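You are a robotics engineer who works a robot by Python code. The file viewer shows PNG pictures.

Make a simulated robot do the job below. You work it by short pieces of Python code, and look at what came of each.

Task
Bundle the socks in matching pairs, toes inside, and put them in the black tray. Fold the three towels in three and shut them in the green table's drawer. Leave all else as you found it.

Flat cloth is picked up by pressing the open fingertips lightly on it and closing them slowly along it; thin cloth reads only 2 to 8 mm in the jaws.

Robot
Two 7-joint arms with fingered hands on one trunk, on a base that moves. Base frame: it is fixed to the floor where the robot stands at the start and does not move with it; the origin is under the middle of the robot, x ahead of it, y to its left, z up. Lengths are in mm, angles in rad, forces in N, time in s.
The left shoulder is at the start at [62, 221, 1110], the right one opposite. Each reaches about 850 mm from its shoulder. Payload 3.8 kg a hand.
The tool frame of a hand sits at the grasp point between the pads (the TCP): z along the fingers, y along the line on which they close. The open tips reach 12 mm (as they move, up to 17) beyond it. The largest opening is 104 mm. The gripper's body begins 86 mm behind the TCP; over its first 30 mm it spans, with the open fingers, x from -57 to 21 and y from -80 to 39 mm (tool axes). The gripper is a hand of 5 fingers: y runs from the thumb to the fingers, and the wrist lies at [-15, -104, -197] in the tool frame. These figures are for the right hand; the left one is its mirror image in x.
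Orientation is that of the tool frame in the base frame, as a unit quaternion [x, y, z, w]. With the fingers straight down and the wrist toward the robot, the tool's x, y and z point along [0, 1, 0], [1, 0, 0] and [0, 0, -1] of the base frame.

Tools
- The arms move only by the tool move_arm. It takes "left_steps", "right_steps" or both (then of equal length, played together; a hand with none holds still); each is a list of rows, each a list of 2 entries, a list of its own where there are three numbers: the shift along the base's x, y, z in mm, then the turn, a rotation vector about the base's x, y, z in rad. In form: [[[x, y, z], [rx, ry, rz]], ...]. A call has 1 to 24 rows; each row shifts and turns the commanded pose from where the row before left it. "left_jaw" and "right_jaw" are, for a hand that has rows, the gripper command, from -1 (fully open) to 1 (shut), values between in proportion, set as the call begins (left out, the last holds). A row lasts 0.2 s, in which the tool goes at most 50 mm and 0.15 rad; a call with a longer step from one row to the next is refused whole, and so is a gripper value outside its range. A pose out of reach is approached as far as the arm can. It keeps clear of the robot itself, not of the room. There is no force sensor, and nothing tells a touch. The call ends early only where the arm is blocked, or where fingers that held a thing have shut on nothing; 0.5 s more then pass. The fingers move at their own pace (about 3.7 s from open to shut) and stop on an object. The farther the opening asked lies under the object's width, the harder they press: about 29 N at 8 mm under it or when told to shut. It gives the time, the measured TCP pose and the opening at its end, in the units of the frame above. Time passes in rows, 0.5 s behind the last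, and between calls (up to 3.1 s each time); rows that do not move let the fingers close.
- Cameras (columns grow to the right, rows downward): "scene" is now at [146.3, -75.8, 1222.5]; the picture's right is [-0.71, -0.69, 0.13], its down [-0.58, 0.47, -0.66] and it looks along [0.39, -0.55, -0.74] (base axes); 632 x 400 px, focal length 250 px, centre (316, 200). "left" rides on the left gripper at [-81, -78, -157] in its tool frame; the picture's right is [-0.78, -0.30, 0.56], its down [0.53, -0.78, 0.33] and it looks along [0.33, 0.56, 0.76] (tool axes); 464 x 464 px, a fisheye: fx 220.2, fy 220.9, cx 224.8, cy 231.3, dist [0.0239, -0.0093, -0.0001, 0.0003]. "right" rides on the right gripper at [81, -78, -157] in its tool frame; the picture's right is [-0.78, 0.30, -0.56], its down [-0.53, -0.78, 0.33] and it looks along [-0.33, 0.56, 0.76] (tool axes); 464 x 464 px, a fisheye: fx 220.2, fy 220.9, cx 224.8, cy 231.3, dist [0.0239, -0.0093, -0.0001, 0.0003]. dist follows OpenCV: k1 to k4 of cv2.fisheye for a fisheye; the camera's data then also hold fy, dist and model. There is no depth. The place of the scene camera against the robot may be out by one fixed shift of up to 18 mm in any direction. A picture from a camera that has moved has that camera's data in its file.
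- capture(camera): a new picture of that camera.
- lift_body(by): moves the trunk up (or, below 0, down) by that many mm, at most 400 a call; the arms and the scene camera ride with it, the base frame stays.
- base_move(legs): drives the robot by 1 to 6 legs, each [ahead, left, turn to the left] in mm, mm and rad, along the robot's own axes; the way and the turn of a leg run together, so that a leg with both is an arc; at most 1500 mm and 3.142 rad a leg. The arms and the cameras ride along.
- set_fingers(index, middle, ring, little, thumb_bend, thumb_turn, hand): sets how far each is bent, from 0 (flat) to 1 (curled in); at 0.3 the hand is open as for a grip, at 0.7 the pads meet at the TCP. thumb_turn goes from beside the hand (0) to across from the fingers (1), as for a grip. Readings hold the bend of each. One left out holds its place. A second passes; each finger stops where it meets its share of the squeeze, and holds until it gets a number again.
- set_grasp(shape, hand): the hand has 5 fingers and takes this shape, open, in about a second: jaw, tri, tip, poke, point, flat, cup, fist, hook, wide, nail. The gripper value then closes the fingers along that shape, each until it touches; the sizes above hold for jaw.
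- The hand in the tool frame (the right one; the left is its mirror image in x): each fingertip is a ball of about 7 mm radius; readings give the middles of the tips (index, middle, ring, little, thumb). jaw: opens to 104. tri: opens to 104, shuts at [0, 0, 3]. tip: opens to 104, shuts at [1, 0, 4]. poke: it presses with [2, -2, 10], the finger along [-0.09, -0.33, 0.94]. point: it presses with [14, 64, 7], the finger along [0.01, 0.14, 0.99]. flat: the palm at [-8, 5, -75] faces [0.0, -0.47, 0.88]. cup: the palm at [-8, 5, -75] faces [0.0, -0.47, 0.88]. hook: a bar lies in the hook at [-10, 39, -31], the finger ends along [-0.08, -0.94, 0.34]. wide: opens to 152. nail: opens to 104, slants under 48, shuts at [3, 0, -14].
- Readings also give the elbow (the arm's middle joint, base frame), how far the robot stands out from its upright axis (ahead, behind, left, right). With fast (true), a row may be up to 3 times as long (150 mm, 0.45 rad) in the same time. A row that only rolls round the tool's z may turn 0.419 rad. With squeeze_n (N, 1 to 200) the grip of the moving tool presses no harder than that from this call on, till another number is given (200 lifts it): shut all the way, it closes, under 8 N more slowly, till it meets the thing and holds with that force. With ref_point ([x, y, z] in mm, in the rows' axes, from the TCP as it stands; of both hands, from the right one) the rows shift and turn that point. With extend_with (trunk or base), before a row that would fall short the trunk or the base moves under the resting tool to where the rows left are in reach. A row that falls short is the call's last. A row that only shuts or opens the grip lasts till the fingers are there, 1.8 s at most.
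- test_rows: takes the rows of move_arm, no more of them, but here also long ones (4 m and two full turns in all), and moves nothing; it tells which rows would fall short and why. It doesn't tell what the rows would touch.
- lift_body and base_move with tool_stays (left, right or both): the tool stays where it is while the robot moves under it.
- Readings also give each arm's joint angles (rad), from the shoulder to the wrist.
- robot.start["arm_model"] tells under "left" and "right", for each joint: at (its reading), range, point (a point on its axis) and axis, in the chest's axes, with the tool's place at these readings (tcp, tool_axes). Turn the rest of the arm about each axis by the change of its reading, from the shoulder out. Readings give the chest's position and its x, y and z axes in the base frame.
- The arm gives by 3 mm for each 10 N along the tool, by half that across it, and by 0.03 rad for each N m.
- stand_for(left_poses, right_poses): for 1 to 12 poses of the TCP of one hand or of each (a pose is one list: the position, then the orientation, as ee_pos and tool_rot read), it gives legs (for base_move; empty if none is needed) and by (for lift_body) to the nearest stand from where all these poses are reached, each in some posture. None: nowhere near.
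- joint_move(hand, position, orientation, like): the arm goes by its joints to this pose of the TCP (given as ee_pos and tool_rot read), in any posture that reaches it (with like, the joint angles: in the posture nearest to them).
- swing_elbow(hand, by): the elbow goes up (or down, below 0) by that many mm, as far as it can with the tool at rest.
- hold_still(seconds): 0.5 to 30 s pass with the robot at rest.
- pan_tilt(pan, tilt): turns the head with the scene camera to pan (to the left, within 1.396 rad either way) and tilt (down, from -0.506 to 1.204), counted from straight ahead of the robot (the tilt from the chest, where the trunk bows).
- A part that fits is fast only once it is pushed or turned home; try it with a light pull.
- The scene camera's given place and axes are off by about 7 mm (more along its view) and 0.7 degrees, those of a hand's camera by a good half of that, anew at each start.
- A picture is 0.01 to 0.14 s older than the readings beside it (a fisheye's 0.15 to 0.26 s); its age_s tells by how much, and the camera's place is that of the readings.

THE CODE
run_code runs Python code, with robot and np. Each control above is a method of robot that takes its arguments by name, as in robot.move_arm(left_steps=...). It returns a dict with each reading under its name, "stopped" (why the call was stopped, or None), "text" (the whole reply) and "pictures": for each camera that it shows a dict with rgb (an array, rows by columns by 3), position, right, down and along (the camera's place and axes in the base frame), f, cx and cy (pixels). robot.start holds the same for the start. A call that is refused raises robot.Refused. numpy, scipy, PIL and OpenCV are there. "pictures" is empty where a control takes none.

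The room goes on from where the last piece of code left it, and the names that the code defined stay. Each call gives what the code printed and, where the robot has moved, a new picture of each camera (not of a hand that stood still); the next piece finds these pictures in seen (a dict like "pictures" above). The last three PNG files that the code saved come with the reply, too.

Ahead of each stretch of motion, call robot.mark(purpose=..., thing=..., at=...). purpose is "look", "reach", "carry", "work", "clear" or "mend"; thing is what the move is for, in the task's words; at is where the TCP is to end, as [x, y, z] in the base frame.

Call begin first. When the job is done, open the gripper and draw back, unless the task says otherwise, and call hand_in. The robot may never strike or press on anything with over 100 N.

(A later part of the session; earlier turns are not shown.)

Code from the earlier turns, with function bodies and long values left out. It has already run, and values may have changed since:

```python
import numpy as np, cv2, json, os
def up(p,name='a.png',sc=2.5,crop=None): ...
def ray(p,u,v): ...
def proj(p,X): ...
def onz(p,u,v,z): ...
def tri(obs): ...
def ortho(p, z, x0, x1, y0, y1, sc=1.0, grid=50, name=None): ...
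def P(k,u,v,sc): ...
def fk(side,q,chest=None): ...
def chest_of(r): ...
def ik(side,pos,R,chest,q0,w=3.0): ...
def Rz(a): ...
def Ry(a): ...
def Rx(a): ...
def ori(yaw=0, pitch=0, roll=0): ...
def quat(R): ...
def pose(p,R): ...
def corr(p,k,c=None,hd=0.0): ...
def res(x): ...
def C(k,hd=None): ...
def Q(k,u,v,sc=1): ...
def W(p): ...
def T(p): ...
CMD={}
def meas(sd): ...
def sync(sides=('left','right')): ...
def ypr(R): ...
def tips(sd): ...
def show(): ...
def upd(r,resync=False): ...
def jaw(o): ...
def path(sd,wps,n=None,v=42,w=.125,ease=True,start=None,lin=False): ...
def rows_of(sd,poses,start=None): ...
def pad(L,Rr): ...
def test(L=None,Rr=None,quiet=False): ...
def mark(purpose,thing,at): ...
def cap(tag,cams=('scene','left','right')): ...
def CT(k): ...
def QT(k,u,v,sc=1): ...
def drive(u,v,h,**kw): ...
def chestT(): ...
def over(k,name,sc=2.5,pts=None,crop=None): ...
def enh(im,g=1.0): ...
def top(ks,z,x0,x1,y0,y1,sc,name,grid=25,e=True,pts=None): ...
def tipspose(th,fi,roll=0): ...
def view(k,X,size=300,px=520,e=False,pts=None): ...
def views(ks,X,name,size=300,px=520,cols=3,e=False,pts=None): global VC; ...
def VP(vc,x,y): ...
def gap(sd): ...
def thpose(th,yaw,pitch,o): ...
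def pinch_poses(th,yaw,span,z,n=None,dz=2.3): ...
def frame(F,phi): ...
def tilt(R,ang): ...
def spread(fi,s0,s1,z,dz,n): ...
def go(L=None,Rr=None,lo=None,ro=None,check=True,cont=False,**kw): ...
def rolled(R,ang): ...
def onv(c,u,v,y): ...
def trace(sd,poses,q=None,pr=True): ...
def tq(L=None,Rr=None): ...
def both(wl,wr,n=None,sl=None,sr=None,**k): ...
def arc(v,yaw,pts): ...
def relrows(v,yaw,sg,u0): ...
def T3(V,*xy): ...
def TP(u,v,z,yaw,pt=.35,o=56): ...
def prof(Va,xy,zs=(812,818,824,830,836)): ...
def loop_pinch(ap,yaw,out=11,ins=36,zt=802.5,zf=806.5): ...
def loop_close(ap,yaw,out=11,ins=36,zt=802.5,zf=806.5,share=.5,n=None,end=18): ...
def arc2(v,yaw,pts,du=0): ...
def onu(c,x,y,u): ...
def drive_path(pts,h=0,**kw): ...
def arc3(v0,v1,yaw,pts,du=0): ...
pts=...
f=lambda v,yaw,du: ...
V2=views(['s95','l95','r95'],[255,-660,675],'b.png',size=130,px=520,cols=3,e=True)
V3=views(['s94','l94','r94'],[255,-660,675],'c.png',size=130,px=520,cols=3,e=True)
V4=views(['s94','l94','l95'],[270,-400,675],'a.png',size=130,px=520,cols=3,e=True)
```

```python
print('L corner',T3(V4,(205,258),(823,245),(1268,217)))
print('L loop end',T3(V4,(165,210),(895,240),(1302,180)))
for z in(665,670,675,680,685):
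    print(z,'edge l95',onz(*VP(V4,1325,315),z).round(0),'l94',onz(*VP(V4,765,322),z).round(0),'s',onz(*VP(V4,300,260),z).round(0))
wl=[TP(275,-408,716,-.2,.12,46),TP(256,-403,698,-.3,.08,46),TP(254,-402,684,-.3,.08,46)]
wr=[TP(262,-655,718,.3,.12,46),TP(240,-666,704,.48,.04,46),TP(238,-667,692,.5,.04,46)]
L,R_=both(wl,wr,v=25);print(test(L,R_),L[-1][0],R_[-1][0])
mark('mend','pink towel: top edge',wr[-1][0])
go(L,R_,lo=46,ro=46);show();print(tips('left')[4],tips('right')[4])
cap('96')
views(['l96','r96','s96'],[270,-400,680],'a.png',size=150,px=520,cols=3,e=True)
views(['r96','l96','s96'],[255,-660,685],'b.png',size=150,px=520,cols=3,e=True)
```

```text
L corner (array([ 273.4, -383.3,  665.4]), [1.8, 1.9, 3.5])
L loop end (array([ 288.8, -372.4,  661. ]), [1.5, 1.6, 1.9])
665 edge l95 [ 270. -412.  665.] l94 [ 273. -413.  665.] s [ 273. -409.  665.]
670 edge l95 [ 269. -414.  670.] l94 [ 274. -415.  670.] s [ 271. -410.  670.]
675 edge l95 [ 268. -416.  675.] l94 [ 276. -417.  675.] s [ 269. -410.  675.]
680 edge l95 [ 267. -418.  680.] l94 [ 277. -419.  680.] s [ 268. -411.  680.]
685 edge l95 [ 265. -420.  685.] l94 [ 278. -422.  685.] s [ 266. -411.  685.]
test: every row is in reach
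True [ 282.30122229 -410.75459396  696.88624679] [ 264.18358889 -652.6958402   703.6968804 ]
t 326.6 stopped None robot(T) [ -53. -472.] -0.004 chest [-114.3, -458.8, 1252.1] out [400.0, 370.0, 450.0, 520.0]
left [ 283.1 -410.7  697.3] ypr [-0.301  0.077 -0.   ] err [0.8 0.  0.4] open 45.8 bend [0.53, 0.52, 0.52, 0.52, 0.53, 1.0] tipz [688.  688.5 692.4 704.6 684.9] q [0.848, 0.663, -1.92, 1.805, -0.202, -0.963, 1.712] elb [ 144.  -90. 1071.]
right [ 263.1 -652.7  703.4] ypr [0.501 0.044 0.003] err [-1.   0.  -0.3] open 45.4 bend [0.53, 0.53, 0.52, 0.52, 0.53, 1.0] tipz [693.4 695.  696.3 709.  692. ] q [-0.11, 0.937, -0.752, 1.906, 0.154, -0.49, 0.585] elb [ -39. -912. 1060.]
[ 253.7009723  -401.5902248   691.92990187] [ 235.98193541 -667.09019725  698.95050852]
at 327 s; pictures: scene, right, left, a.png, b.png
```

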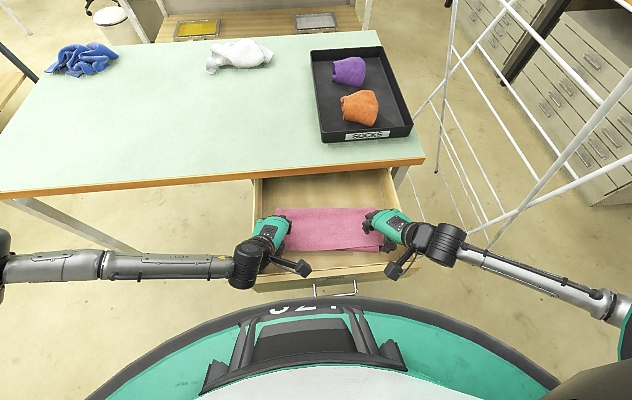

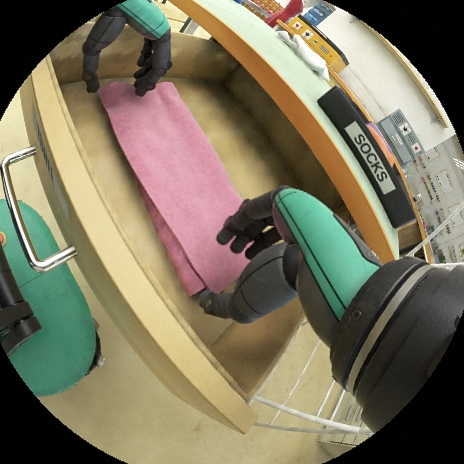

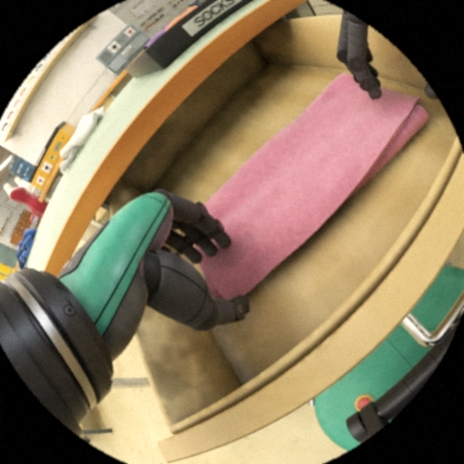

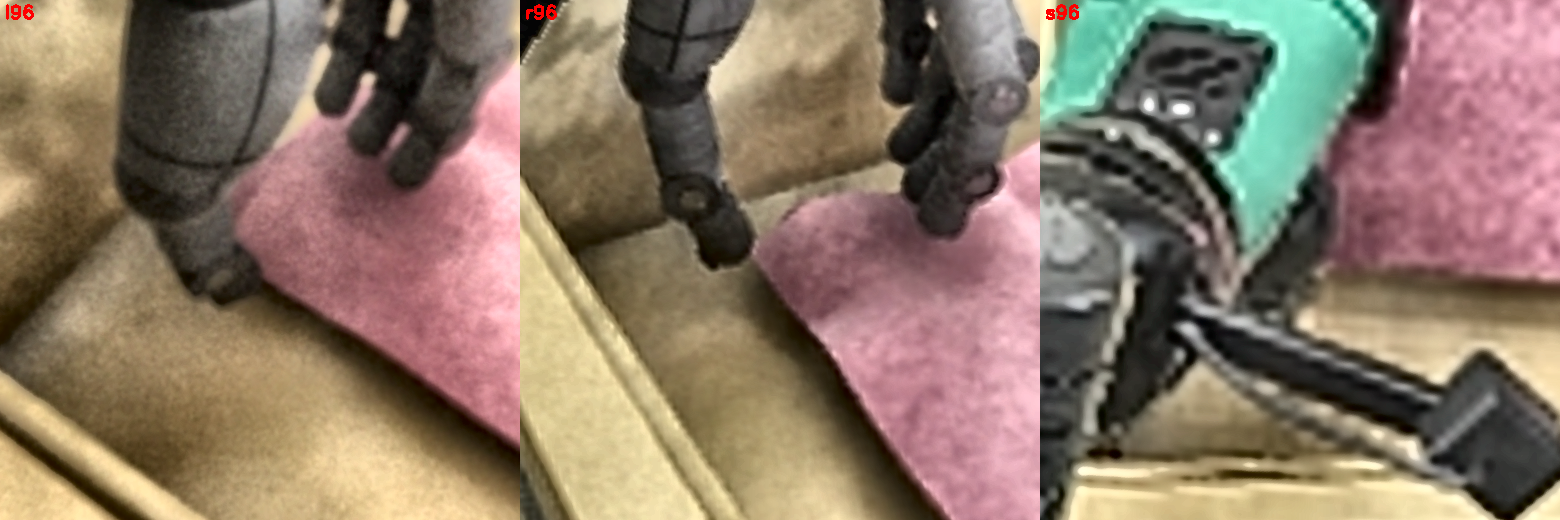

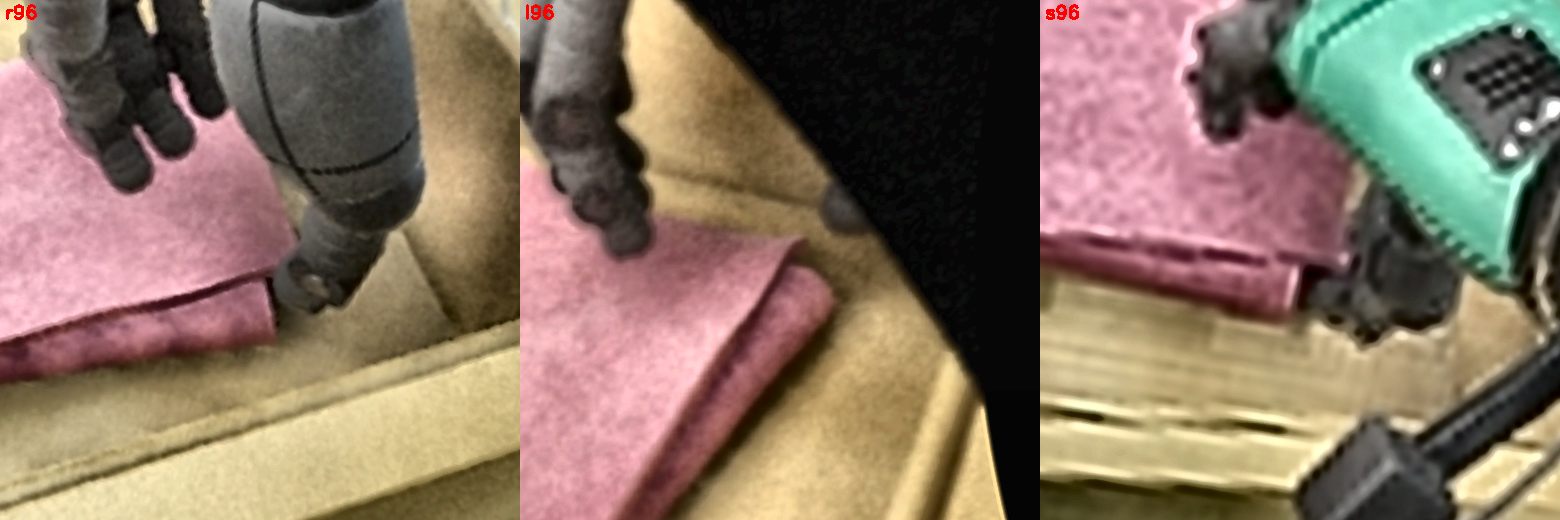

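```python
def pinkmask(rgb):
    f=cv2.GaussianBlur(rgb.astype(np.float32),(0,0),.6);return (f[...,0]+f[...,2]*1.0-2*f[...,1])/(f.sum(2)+1)
def near_edge(k,z,vs,u0=225,u1=320):
    c=CT(k);m=pinkmask(c['rgb']);out=[]
    for v in vs:
        us=np.arange(u0,u1,.5);P=np.c_[us,np.full_like(us,v),np.full_like(us,z)];px=proj(c,P).astype(np.float32)
        val=cv2.remap(m,px[:,0][None],px[:,1][None],cv2.INTER_LINEAR)[0]
        th=(val[-20:].mean()+val[:20].mean())/2;i=np.argmax(val>th);out.append(us[i])
    return np.array(out)
vs=np.arange(-390,-560,-15)
print('v   ',vs)
for z in(665,672,680,686):
    print('z',z)
    for k in('r96','l96','l94','r94','s94'): print('  ',k,near_edge(k,z,vs).round(0))
```

```text
v    [-390 -405 -420 -435 -450 -465 -480 -495 -510 -525 -540 -555]
z 665
   r96 [271. 270. 270. 268. 266. 264. 262. 262. 262. 260. 257. 254.]
   l96 [278. 272. 272. 270. 268. 266. 264. 264. 263. 262. 260. 257.]
   l94 [274. 272. 272. 268. 264. 262. 260. 258. 255. 254. 252. 251.]
   r94 [306. 294. 282. 268. 261. 260. 256. 254. 252. 250. 249. 248.]
   s94 [274. 272. 272. 270. 269. 267. 265. 264. 262. 261. 259. 257.]
z 672
   r96 [268. 266. 265. 264. 262. 260. 259. 258. 258. 256. 254. 251.]
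   l96 [275. 268. 268. 266. 265. 263. 261. 260. 260. 258. 256. 254.]
   l94 [276. 275. 274. 272. 266. 264. 262. 260. 258. 256. 254. 254.]
   r94 [310. 300. 288. 275. 264. 262. 260. 256. 255. 254. 252. 251.]
   s94 [272. 270. 270. 268. 266. 264. 262. 262. 260. 258. 256. 254.]
z 680
   r96 [264. 262. 261. 260. 258. 256. 254. 254. 253. 252. 250. 247.]
   l96 [272. 264. 263. 262. 261. 259. 258. 256. 256. 254. 252. 250.]
   l94 [288. 278. 277. 276. 269. 267. 266. 263. 260. 260. 258. 256.]
   r94 [315. 306. 294. 282. 267. 265. 263. 260. 258. 256. 255. 254.]
   s94 [269. 268. 268. 266. 264. 262. 260. 259. 258. 256. 254. 252.]
z 686
   r96 [256. 258. 258. 256. 256. 254. 252. 250. 250. 250. 247. 244.]
   l96 [271. 262. 260. 260. 258. 256. 254. 254. 252. 252. 249. 246.]
   l94 [292. 280. 278. 278. 272. 269. 268. 265. 263. 262. 260. 259.]
   r94 [318. 310. 299. 286. 272. 268. 266. 263. 260. 259. 258. 256.]
   s94 [267. 266. 266. 264. 262. 260. 258. 257. 256. 254. 252. 250.]
at 327 s; pictures: none, as the robot has not moved
```

```python
wr=[TP(240,-668,680,.5,.13,46),TP(243,-668,673,.5,.16,46),TP(252,-667,674,.5,.16,46),TP(258,-663,681,.5,.1,46),TP(263,-658,687,.5,.04,46)]
mark('mend','pink towel: top edge',wr[-1][0])
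go(None,path('right',wr,v=9,ease=False));show();print(tips('right')[4])
cap('97')
views(['r97','l97','s97'],[262,-660,688],'b.png',size=130,px=520,cols=3,e=True)
```

```text
t 328.0 stopped None robot(T) [ -53. -472.] -0.004 chest [-114.1, -458.7, 1252.1] out [410.0, 370.0, 450.0, 510.0]
left [ 283.  -410.9  697.2] ypr [-0.301  0.077 -0.   ] err [ 0.7 -0.2  0.3] open 45.8 bend [0.53, 0.52, 0.52, 0.52, 0.53, 1.0] tipz [687.9 688.4 692.3 704.5 684.8] q [0.848, 0.663, -1.92, 1.805, -0.202, -0.965, 1.712] elb [ 144.  -90. 1071.]
right [ 288.8 -643.4  698.4] ypr [ 0.501  0.036 -0.   ] err [-0.3  0.3 -0.3] open 45.6 bend [0.53, 0.53, 0.52, 0.52, 0.53, 1.0] tipz [688.2 689.8 691.1 703.9 687.2] q [0.014, 0.89, -0.827, 1.833, 0.215, -0.515, 0.545] elb [ -17. -902. 1049.]
[ 261.66078854 -657.81616997  694.18836331]
at 328 s; pictures: scene, right, b.png
```

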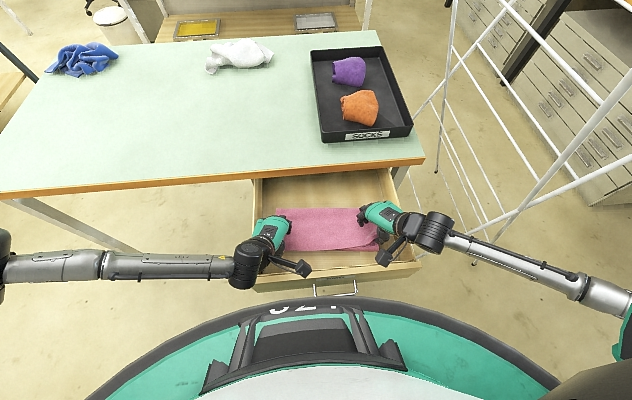

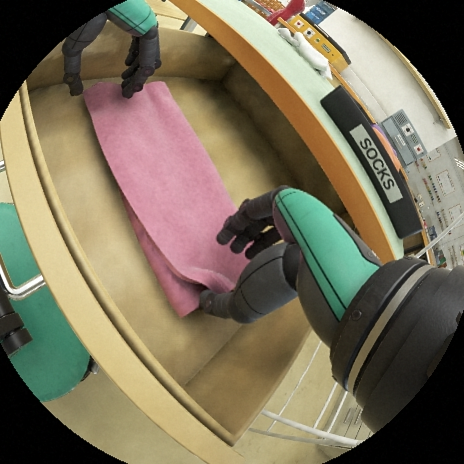

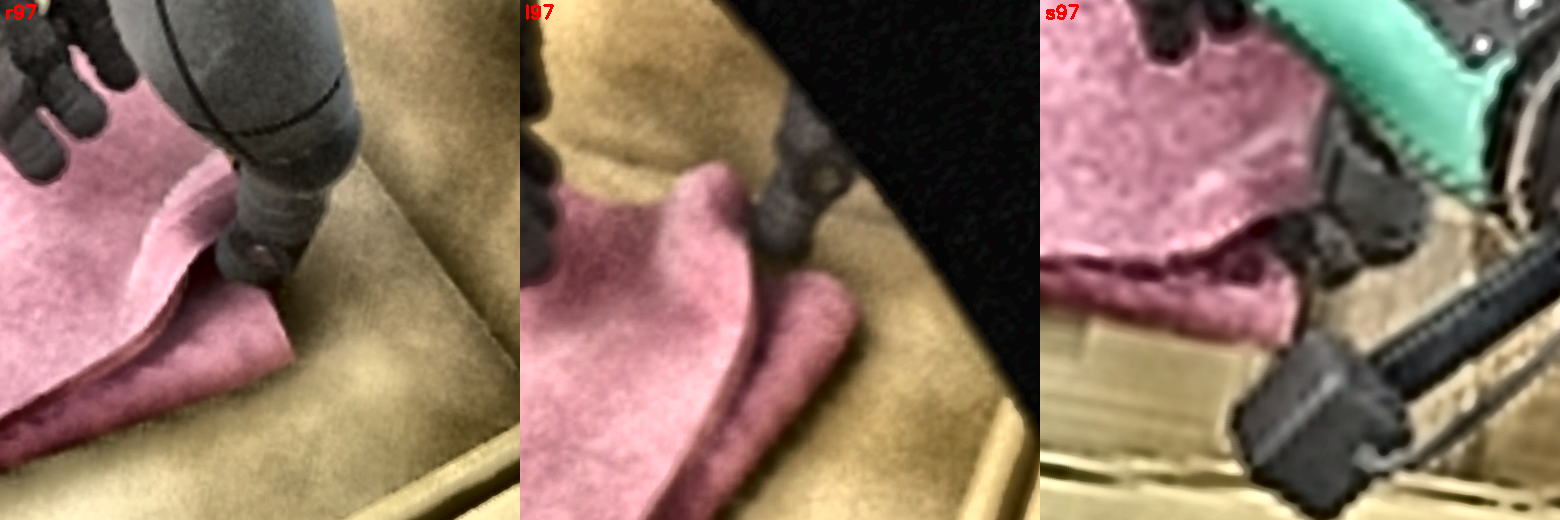

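```python
cr=[TP(263+i*.6,-658+i*.3,687,.5,.02,46*(1-i/8)+2*i/8) for i in range(1,9)]
go(None,cr+[cr[-1]]*2,ro=0);show();print(gap('right'))
p,R=CMD['right']
go(None,path('right',[(p+[4,6,30],ori(.45,.05,0)),(p+[8,12,56],ori(.4,.1,0))],v=20));show();print(gap('right'))
cap('98')
V=views(['l98','r98'],[280,-529,685],'b.png',size=380,px=760,cols=2,e=True)
vs=np.arange(-390,-560,-15)
for z in(665,672,680,686):
    print('z',z)
    for k in('r98','l98','s98'): print('  ',k,near_edge(k,z,vs).round(0))
```

```text
t 330.5 stopped None robot(T) [ -53. -472.] -0.004 chest [-114.2, -459.0, 1251.7] out [400.0, 370.0, 450.0, 520.0]
left [ 282.9 -410.9  697.2] ypr [-0.301  0.077 -0.   ] err [ 0.6 -0.2  0.3] open 45.8 bend [0.53, 0.52, 0.52, 0.52, 0.53, 1.0] tipz [687.9 688.4 692.3 704.5 684.8] q [0.85, 0.665, -1.918, 1.808, -0.202, -0.965, 1.712] elb [ 145.  -90. 1071.]
right [ 274.8 -651.1  696.7] ypr [ 0.503  0.026 -0.002] err [ 0.1  0.7 -1. ] open 0.0 bend [0.68, 0.7, 0.72, 0.72, 0.7, 1.0] tipz [684.4 684.6 690.4 701.5 684.9] q [-0.009, 0.932, -0.836, 1.861, 0.183, -0.506, 0.593] elb [ -23. -911. 1057.]
16.6
t 332.1 stopped None robot(T) [ -53. -472.] -0.004 chest [-114.2, -459.1, 1251.7] out [400.0, 370.0, 450.0, 530.0]
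left [ 282.9 -410.9  697.2] ypr [-0.301  0.077 -0.   ] err [ 0.6 -0.2  0.3] open 45.8 bend [0.53, 0.52, 0.52, 0.52, 0.53, 1.0] tipz [687.9 688.4 692.3 704.5 684.8] q [0.85, 0.665, -1.918, 1.808, -0.202, -0.965, 1.712] elb [ 145.  -90. 1071.]
right [ 282.2 -639.4  752.8] ypr [0.396 0.102 0.001] err [-0.5  0.4 -0.9] open 0.0 bend [0.69, 0.7, 0.72, 0.72, 0.7, 1.0] tipz [740.6 742.1 746.3 757.6 740.7] q [-0.14, 0.948, -0.686, 2.058, 0.04, -0.625, 0.754] elb [ -43. -916. 1063.]
11.4
z 665
   r98 [272. 270. 270. 268. 268. 266. 268. 268. 265. 261. 258. 254.]
   l98 [278. 270. 270. 269. 268. 268. 268. 267. 267. 263. 260. 256.]
   s98 [225. 225. 270. 270. 268. 267. 266. 268. 267. 264. 260. 258.]
z 672
   r98 [270. 268. 266. 266. 264. 264. 264. 266. 262. 259. 256. 252.]
   l98 [274. 268. 266. 266. 265. 264. 264. 264. 263. 259. 256. 253.]
   s98 [225. 225. 268. 268. 266. 264. 264. 266. 264. 262. 258. 256.]
z 680
   r98 [266. 264. 264. 263. 262. 260. 260. 262. 260. 256. 253. 250.]
   l98 [272. 263. 262. 262. 261. 260. 260. 260. 258. 254. 252. 249.]
   s98 [225. 225. 264. 265. 264. 262. 262. 263. 262. 259. 256. 252.]
z 686
   r98 [264. 262. 261. 260. 260. 258. 258. 260. 258. 254. 251. 248.]
   l98 [270. 261. 258. 258. 258. 257. 256. 258. 255. 252. 248. 246.]
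   s98 [225. 225. 260. 263. 262. 260. 260. 261. 260. 257. 254. 250.]
at 332 s; pictures: scene, right, b.png
```

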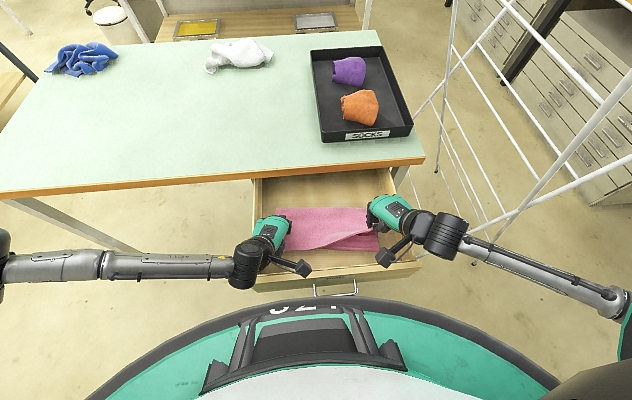

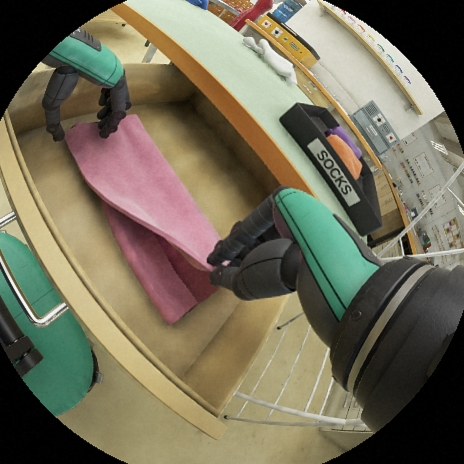

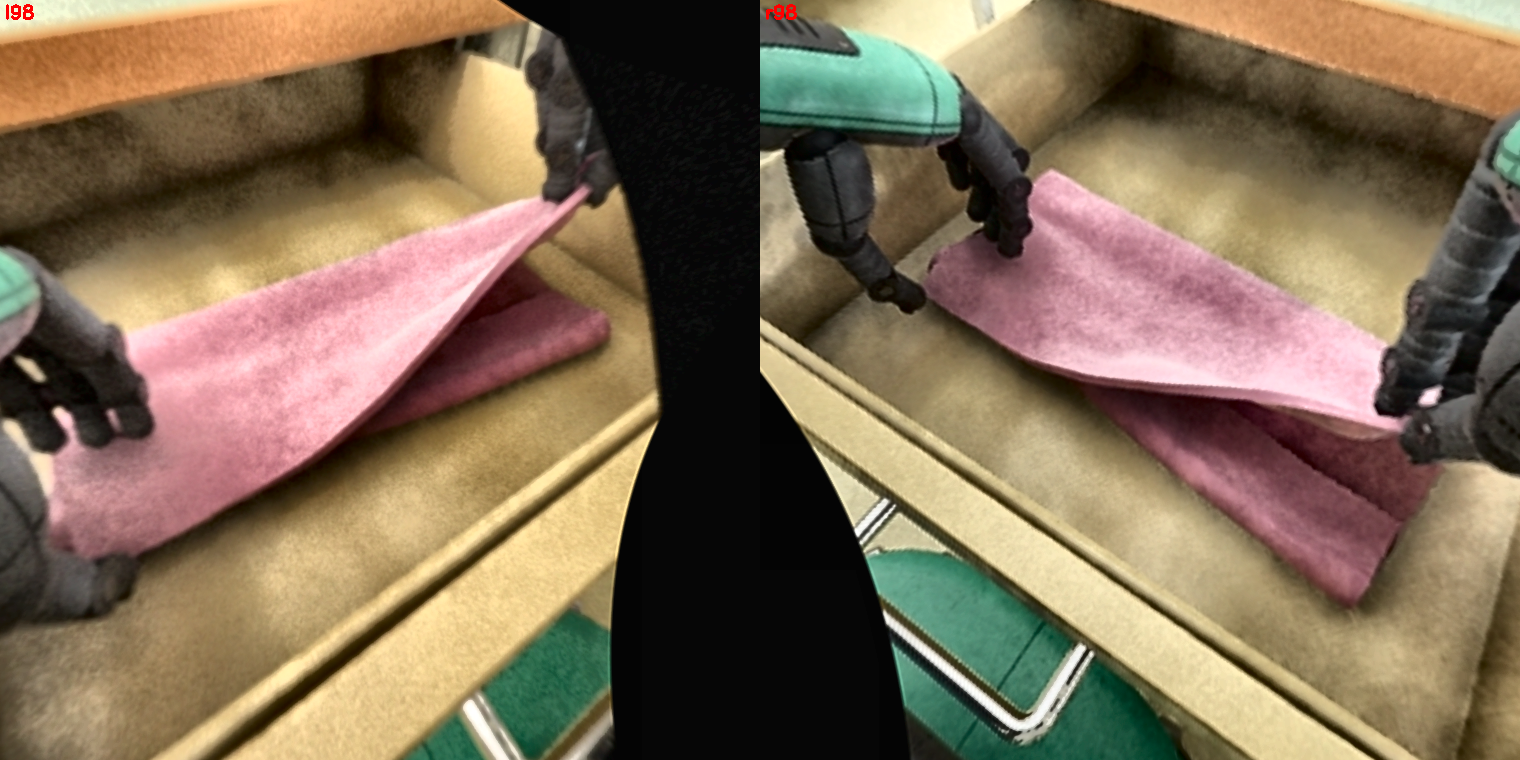

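```python
wl=[TP(256,-420,674,-.3,.15,46),TP(258,-423,664,-.3,.18,46),TP(268,-424,663.5,-.3,.18,46),TP(276,-425,666,-.3,.18,46),TP(281,-425,675,-.3,.12,46),TP(284,-425,683,-.3,.05,46)]
mark('mend','pink towel: top edge',wl[-1][0])
go(path('left',wl,v=9,ease=False),None);show();print(tips('left')[4])
cap('99')
views(['l99','r99','s99'],[285,-420,685],'b.png',size=150,px=520,cols=3,e=True)
```

```text
t 334.2 stopped None robot(T) [ -53. -472.] -0.004 chest [-114.4, -458.9, 1252.1] out [430.0, 370.0, 430.0, 530.0]
left [ 313.2 -433.6  695.4] ypr [-0.302  0.048 -0.   ] err [0.8 0.2 0.4] open 45.8 bend [0.53, 0.52, 0.52, 0.52, 0.53, 1.0] tipz [685.6 685.7 689.7 701.7 683.9] q [0.89, 0.567, -1.89, 1.7, -0.068, -0.93, 1.644] elb [ 162. -114. 1070.]
right [ 282.3 -639.3  752.8] ypr [0.396 0.102 0.001] err [-0.5  0.5 -0.9] open 0.0 bend [0.69, 0.7, 0.72, 0.72, 0.7, 1.0] tipz [740.6 742.1 746.3 757.6 740.7] q [-0.14, 0.946, -0.686, 2.056, 0.04, -0.625, 0.754] elb [ -43. -915. 1063.]
[ 283.70113132 -424.43629839  690.92079706]
at 334 s; pictures: scene, left, b.png
```

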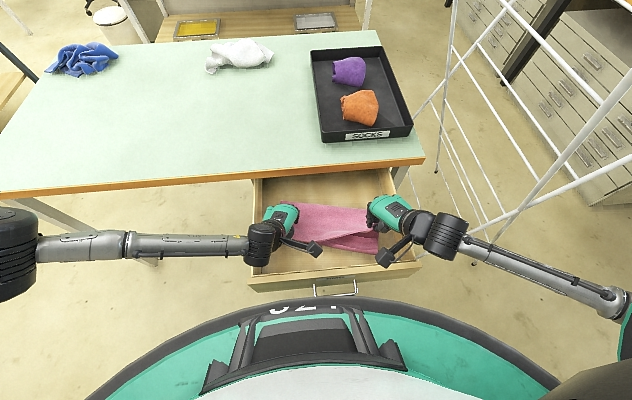

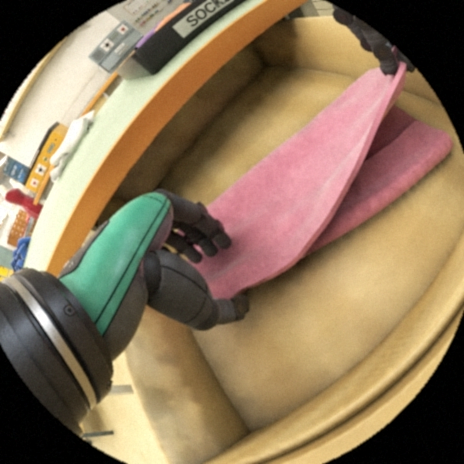

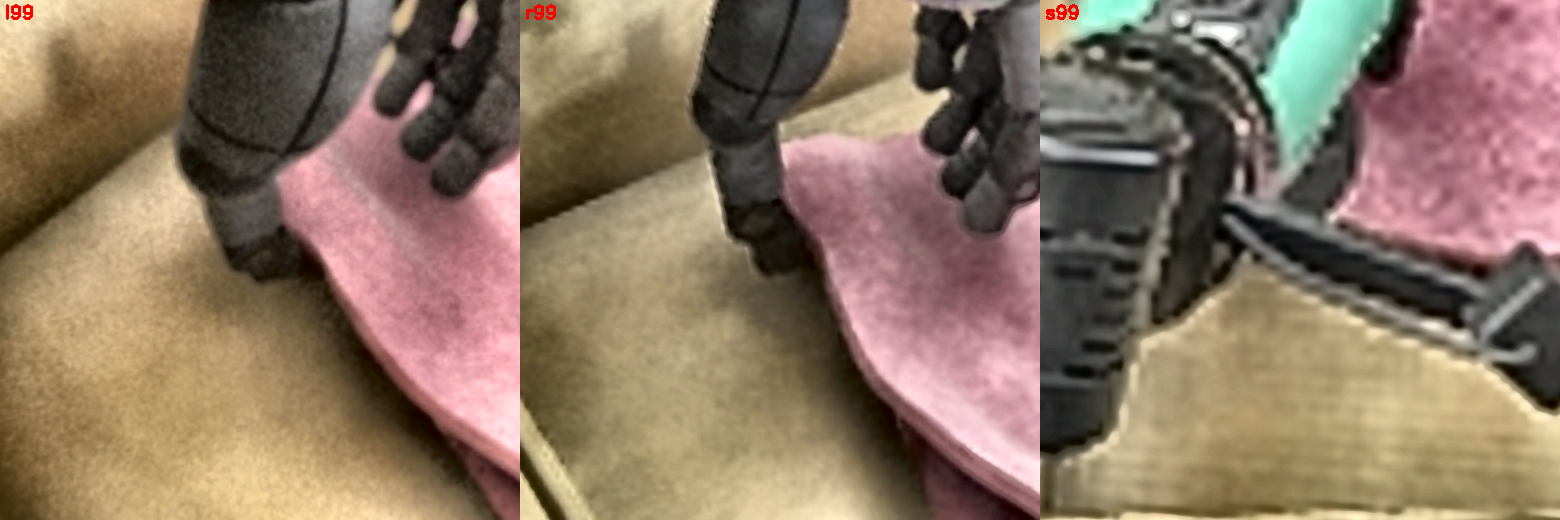

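```python
cl=[TP(284+i*.9,-425-i*.3,684,-.3,.03,46*(1-i/8)+2*i/8) for i in range(1,9)]
go(cl+[cl[-1]]*2,None,lo=0);show();print(gap('left'))
p,R=CMD['left'];print(p)
go(path('left',[(p+[0,3,28],None),((290,-417,753),ori(-.3,.1,0))],v=20),None);show();print(gap('left'),gap('right'))
cap('100')
V=views(['l100','r100'],[290,-529,715],'b.png',size=380,px=760,cols=2,e=True)
```

```text
t 336.8 stopped None robot(T) [ -53. -472.] -0.004 chest [-114.3, -459.0, 1252.1] out [400.0, 370.0, 430.0, 530.0]
left [ 298.8 -429.8  695.1] ypr [-0.302  0.029 -0.003] err [ 0.  -0.1  0.4] open 0.0 bend [0.7, 0.7, 0.72, 0.72, 0.7, 1.0] tipz [682.4 682.2 687.5 699.2 683.4] q [0.895, 0.585, -1.915, 1.737, -0.066, -0.946, 1.658] elb [ 161. -111. 1072.]
right [ 282.3 -639.3  752.8] ypr [0.396 0.102 0.001] err [-0.5  0.5 -0.9] open 0.0 bend [0.69, 0.7, 0.72, 0.72, 0.7, 1.0] tipz [740.6 742.1 746.3 757.6 740.7] q [-0.138, 0.946, -0.686, 2.056, 0.04, -0.623, 0.754] elb [ -43. -915. 1063.]
17.2
[ 298.73895767 -429.73207289  694.73838912]
t 338.9 stopped None robot(T) [ -53. -472.] -0.004 chest [-114.3, -459.0, 1252.1] out [380.0, 370.0, 460.0, 530.0]
left [ 290.2 -417.   754. ] ypr [-0.3    0.1   -0.001] err [ 0.2 -0.   1. ] open 0.0 bend [0.68, 0.71, 0.72, 0.72, 0.7, 1.0] tipz [742.7 742.9 746.5 758.2 742. ] q [0.944, 0.723, -1.913, 1.984, -0.12, -1.056, 1.651] elb [ 153.  -76. 1094.]
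right [ 282.3 -639.2  752.9] ypr [0.396 0.102 0.001] err [-0.5  0.6 -0.8] open 0.0 bend [0.69, 0.7, 0.72, 0.72, 0.7, 1.0] tipz [740.7 742.2 746.4 757.7 740.8] q [-0.138, 0.946, -0.688, 2.056, 0.04, -0.623, 0.754] elb [ -43. -915. 1063.]
13.8 11.4
at 339 s; pictures: scene, left, b.png
```

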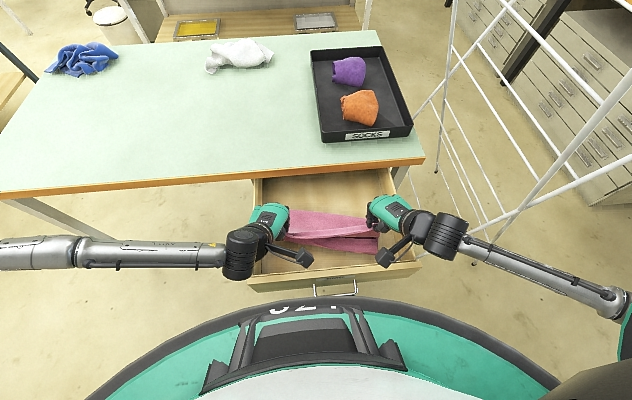

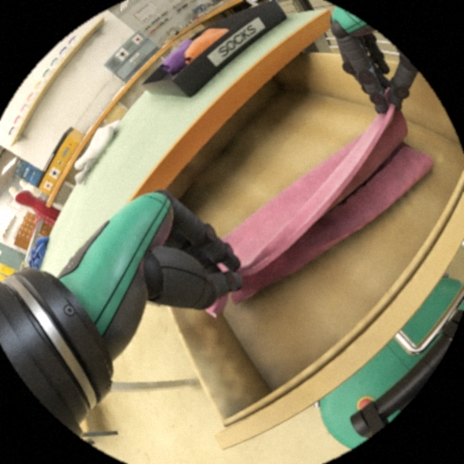

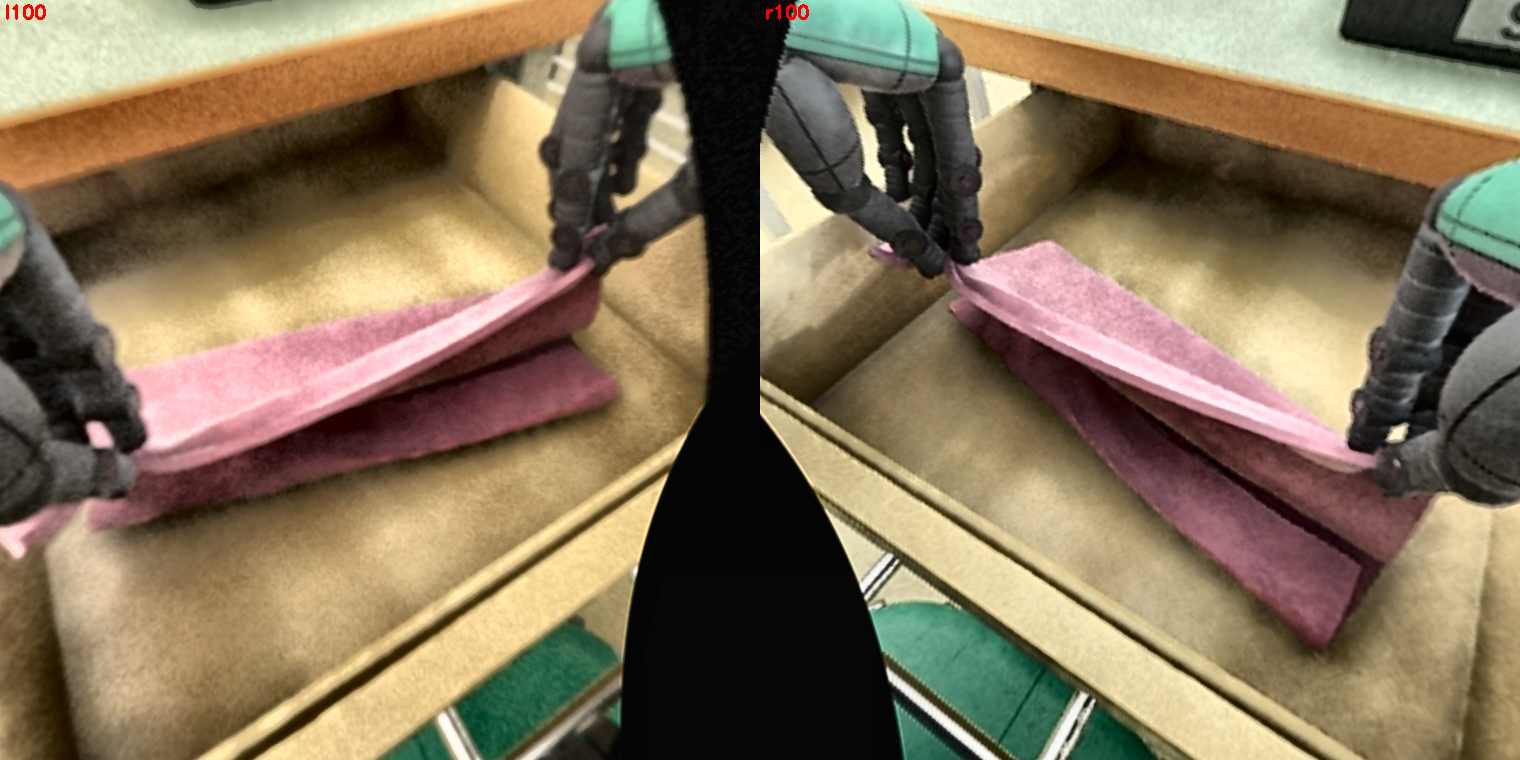

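```python
print(T3(V,(88,528),(950,308)),T3(V,(620,395),(1325,650)))
V=views(['l100','r100','s100'],[290,-400,710],'b.png',size=180,px=520,cols=3,e=True)
```

```text
(array([ 304.3, -375.6,  681.2]), [1.5, 1.5]) (array([ 228.3, -650.7,  685.9]), [0.9, 0.9])
at 339 s; pictures: b.png
```

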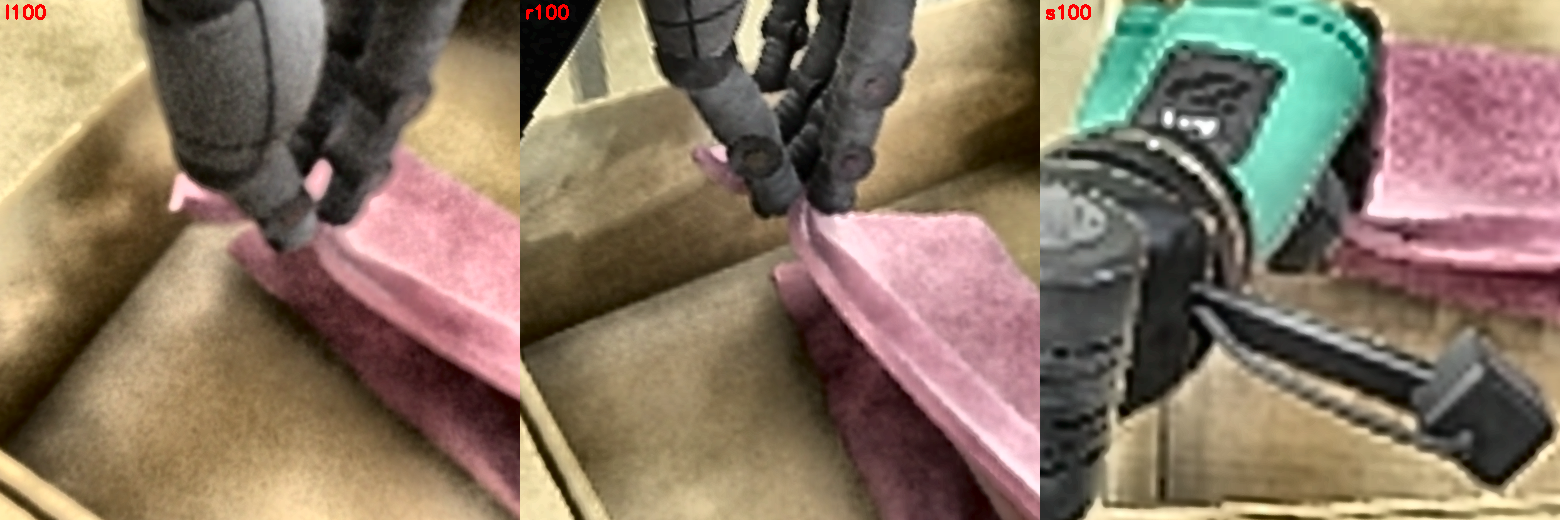

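```python
wl=[((320,-412,860),ori(-.3,.15,0)),((375,-380,1020),ori(-.3,.25,0)),((415,-350,1145),ori(-.3,.35,0))]
wr=[((316,-638,860),ori(.35,.15,0)),((373,-607,1020),ori(.3,.25,0)),((415,-578,1145),ori(.3,.35,0))]
L,R_=both(wl,wr,v=42)
mark('mend','pink towel: refold',[415,-578,1145])
go(L,R_);show();print(gap('left'),gap('right'))
cap('101')
V=views(['l101','r101'],[415,-465,1000],'b.png',size=420,px=760,cols=2,e=True)
```

```text
t 341.8 stopped None robot(T) [ -53. -472.] -0.004 chest [-114.2, -458.9, 1251.8] out [500.0, 370.0, 540.0, 480.0]
left [ 415.4 -349.4 1145.8] ypr [-0.301  0.348 -0.002] err [0.4 0.6 0.8] open 0.0 bend [0.67, 0.71, 0.72, 0.72, 0.7, 1.0] tipz [1136.2 1135.1 1138.3 1149.5 1132.3] q [1.67, 1.161, -1.463, 2.354, 0.855, -1.087, 1.086] elb [ 118.    9. 1261.]
right [ 414.7 -577.5 1144.2] ypr [ 0.304  0.344 -0.002] err [-0.3  0.5 -0.8] open 0.0 bend [0.68, 0.7, 0.72, 0.72, 0.7, 1.0] tipz [1133.2 1135.5 1137.7 1149.  1130.5] q [0.777, 0.73, -0.529, 2.339, 0.628, -1.503, 0.66] elb [ 140. -874. 1097.]
12.0 12.2
at 343 s; pictures: scene, right, left, b.png
```

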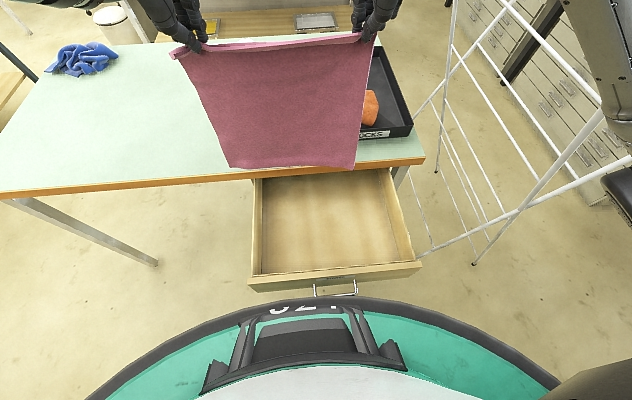

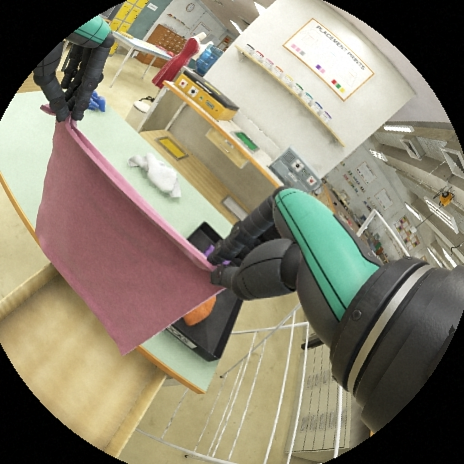

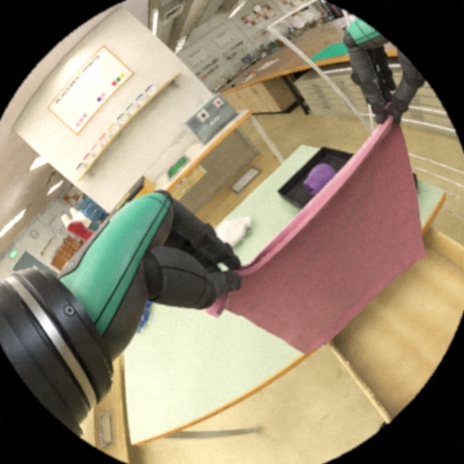

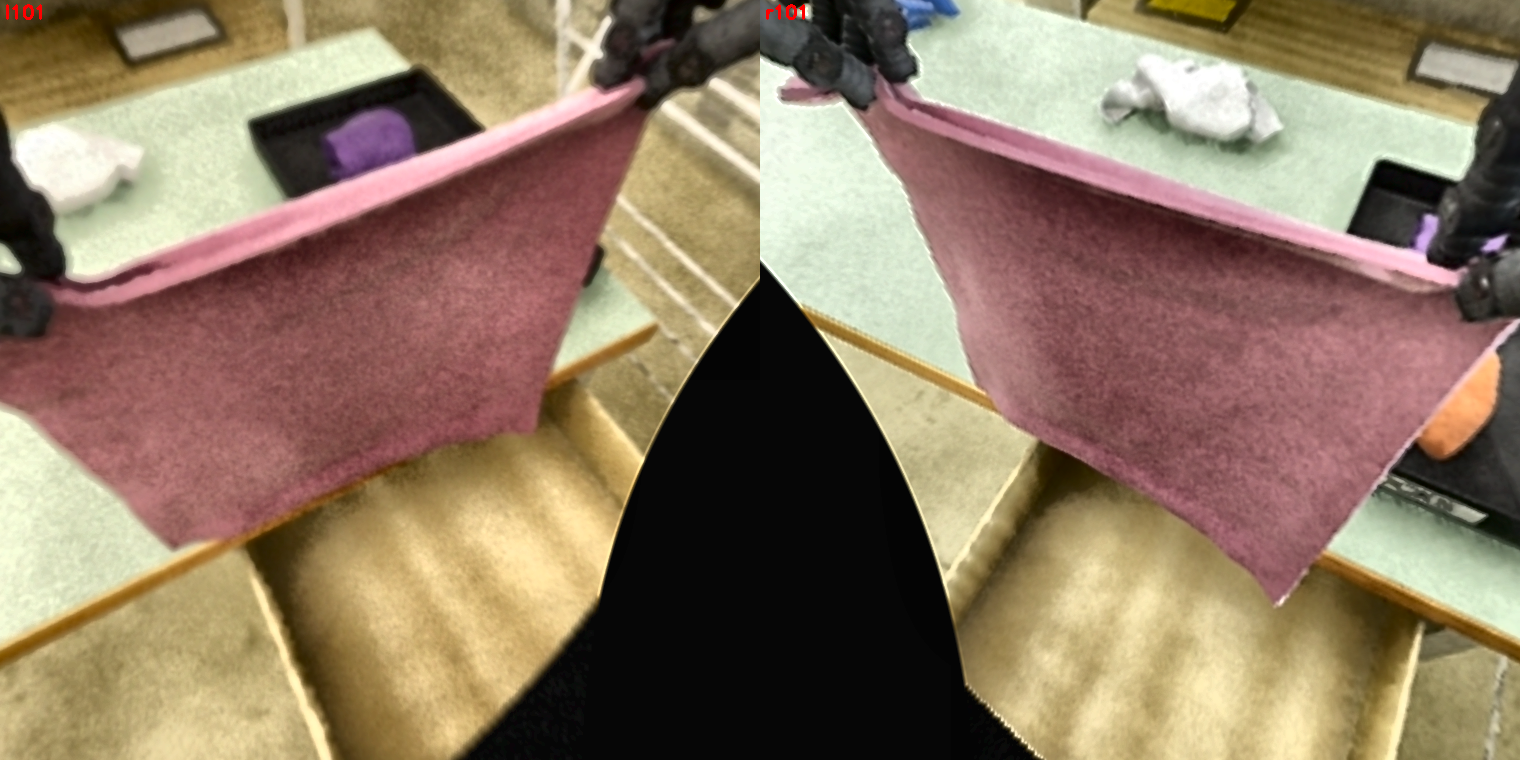

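```python
S=CT('s101')
print('BL',tri([VP(V,175,548),VP(V,1003,422),(S,229,167)]))
print('BR',tri([VP(V,535,432),VP(V,1279,605),(S,354,170)]))
V2=views(['s101','l101','r101'],[410,-460,850],'a.png',size=380,px=520,cols=3,e=True)
```

```text
BL (array([ 438.7, -307.3,  822.8]), [11.3, 23.6, 13.8])
BR (array([ 381.2, -592.6,  858. ]), [5.8, 6.1, 2.8])
at 343 s; pictures: a.png
```

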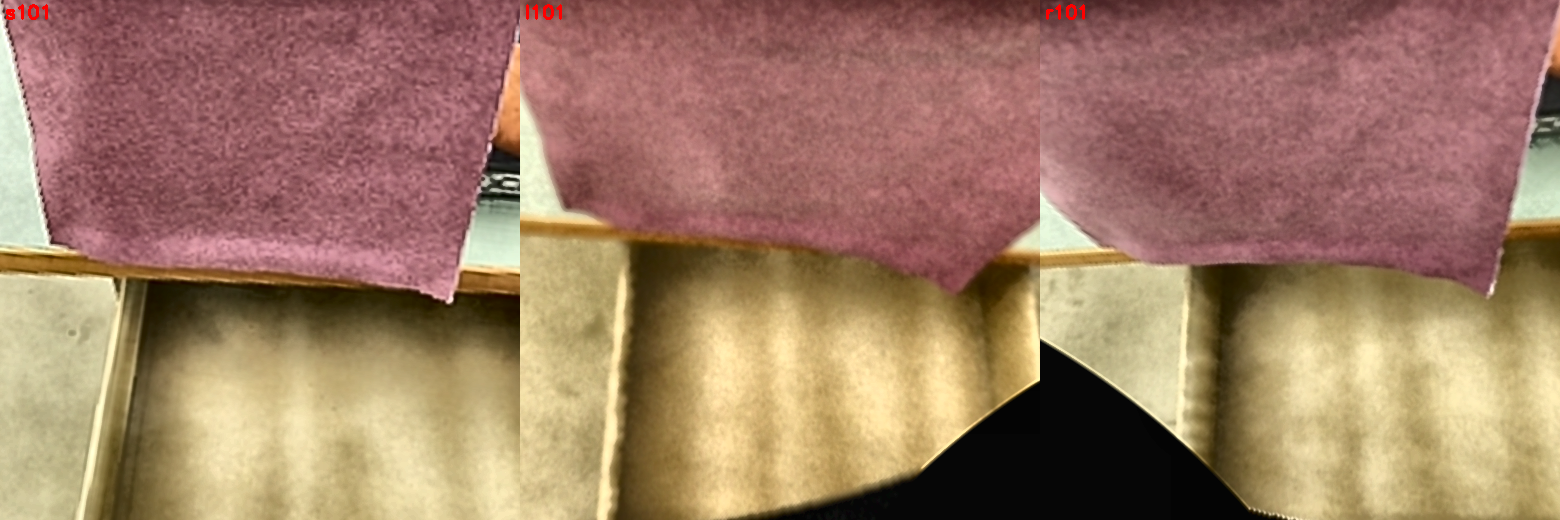

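```python
pts=[(370,1095,.1,.7),(300,1030,-.2,1),(270,968,-.28,1),(300,938,-.25,1),(372,868,-.2,1)]
L,R_=both(arc3(-350,-427,-.3,pts),arc3(-578,-655,.35,pts),v=30)
mark('work','pink towel: first fold',[372,-655,868])
go(L,R_);show();print(gap('left'),gap('right'))
cap('102')
top(['s102','l102','r102'],665,180,460,-730,-330,1.3,'a.png',grid=50,e=True)
V=views(['l102','r102'],[340,-529,720],'b.png',size=420,px=760,cols=2,e=True)
```

```text
t 347.8 stopped None robot(T) [ -53. -472.] -0.004 chest [-114.0, -458.9, 1251.7] out [490.0, 370.0, 440.0, 500.0]
left [ 371.1 -428.1  868.5] ypr [-0.3   -0.202 -0.   ] err [-0.9 -1.1  0.5] open 0.0 bend [0.67, 0.71, 0.72, 0.72, 0.7, 1.0] tipz [855.5 856.2 861.  872.3 859.5] q [1.347, 0.644, -1.768, 1.904, 0.813, -1.108, 1.183] elb [ 214.  -96. 1177.]
right [ 370.9 -654.4  867.5] ypr [ 0.348 -0.205  0.006] err [-1.1  0.6 -0.5] open 0.0 bend [0.69, 0.7, 0.72, 0.72, 0.7, 1.0] tipz [854.3 856.2 861.  871.3 857.7] q [0.377, 0.833, -0.632, 2.002, 0.7, -1.288, 0.403] elb [  59. -893. 1059.]
11.3 11.3
at 349 s; pictures: scene, right, left, a.png, b.png
```

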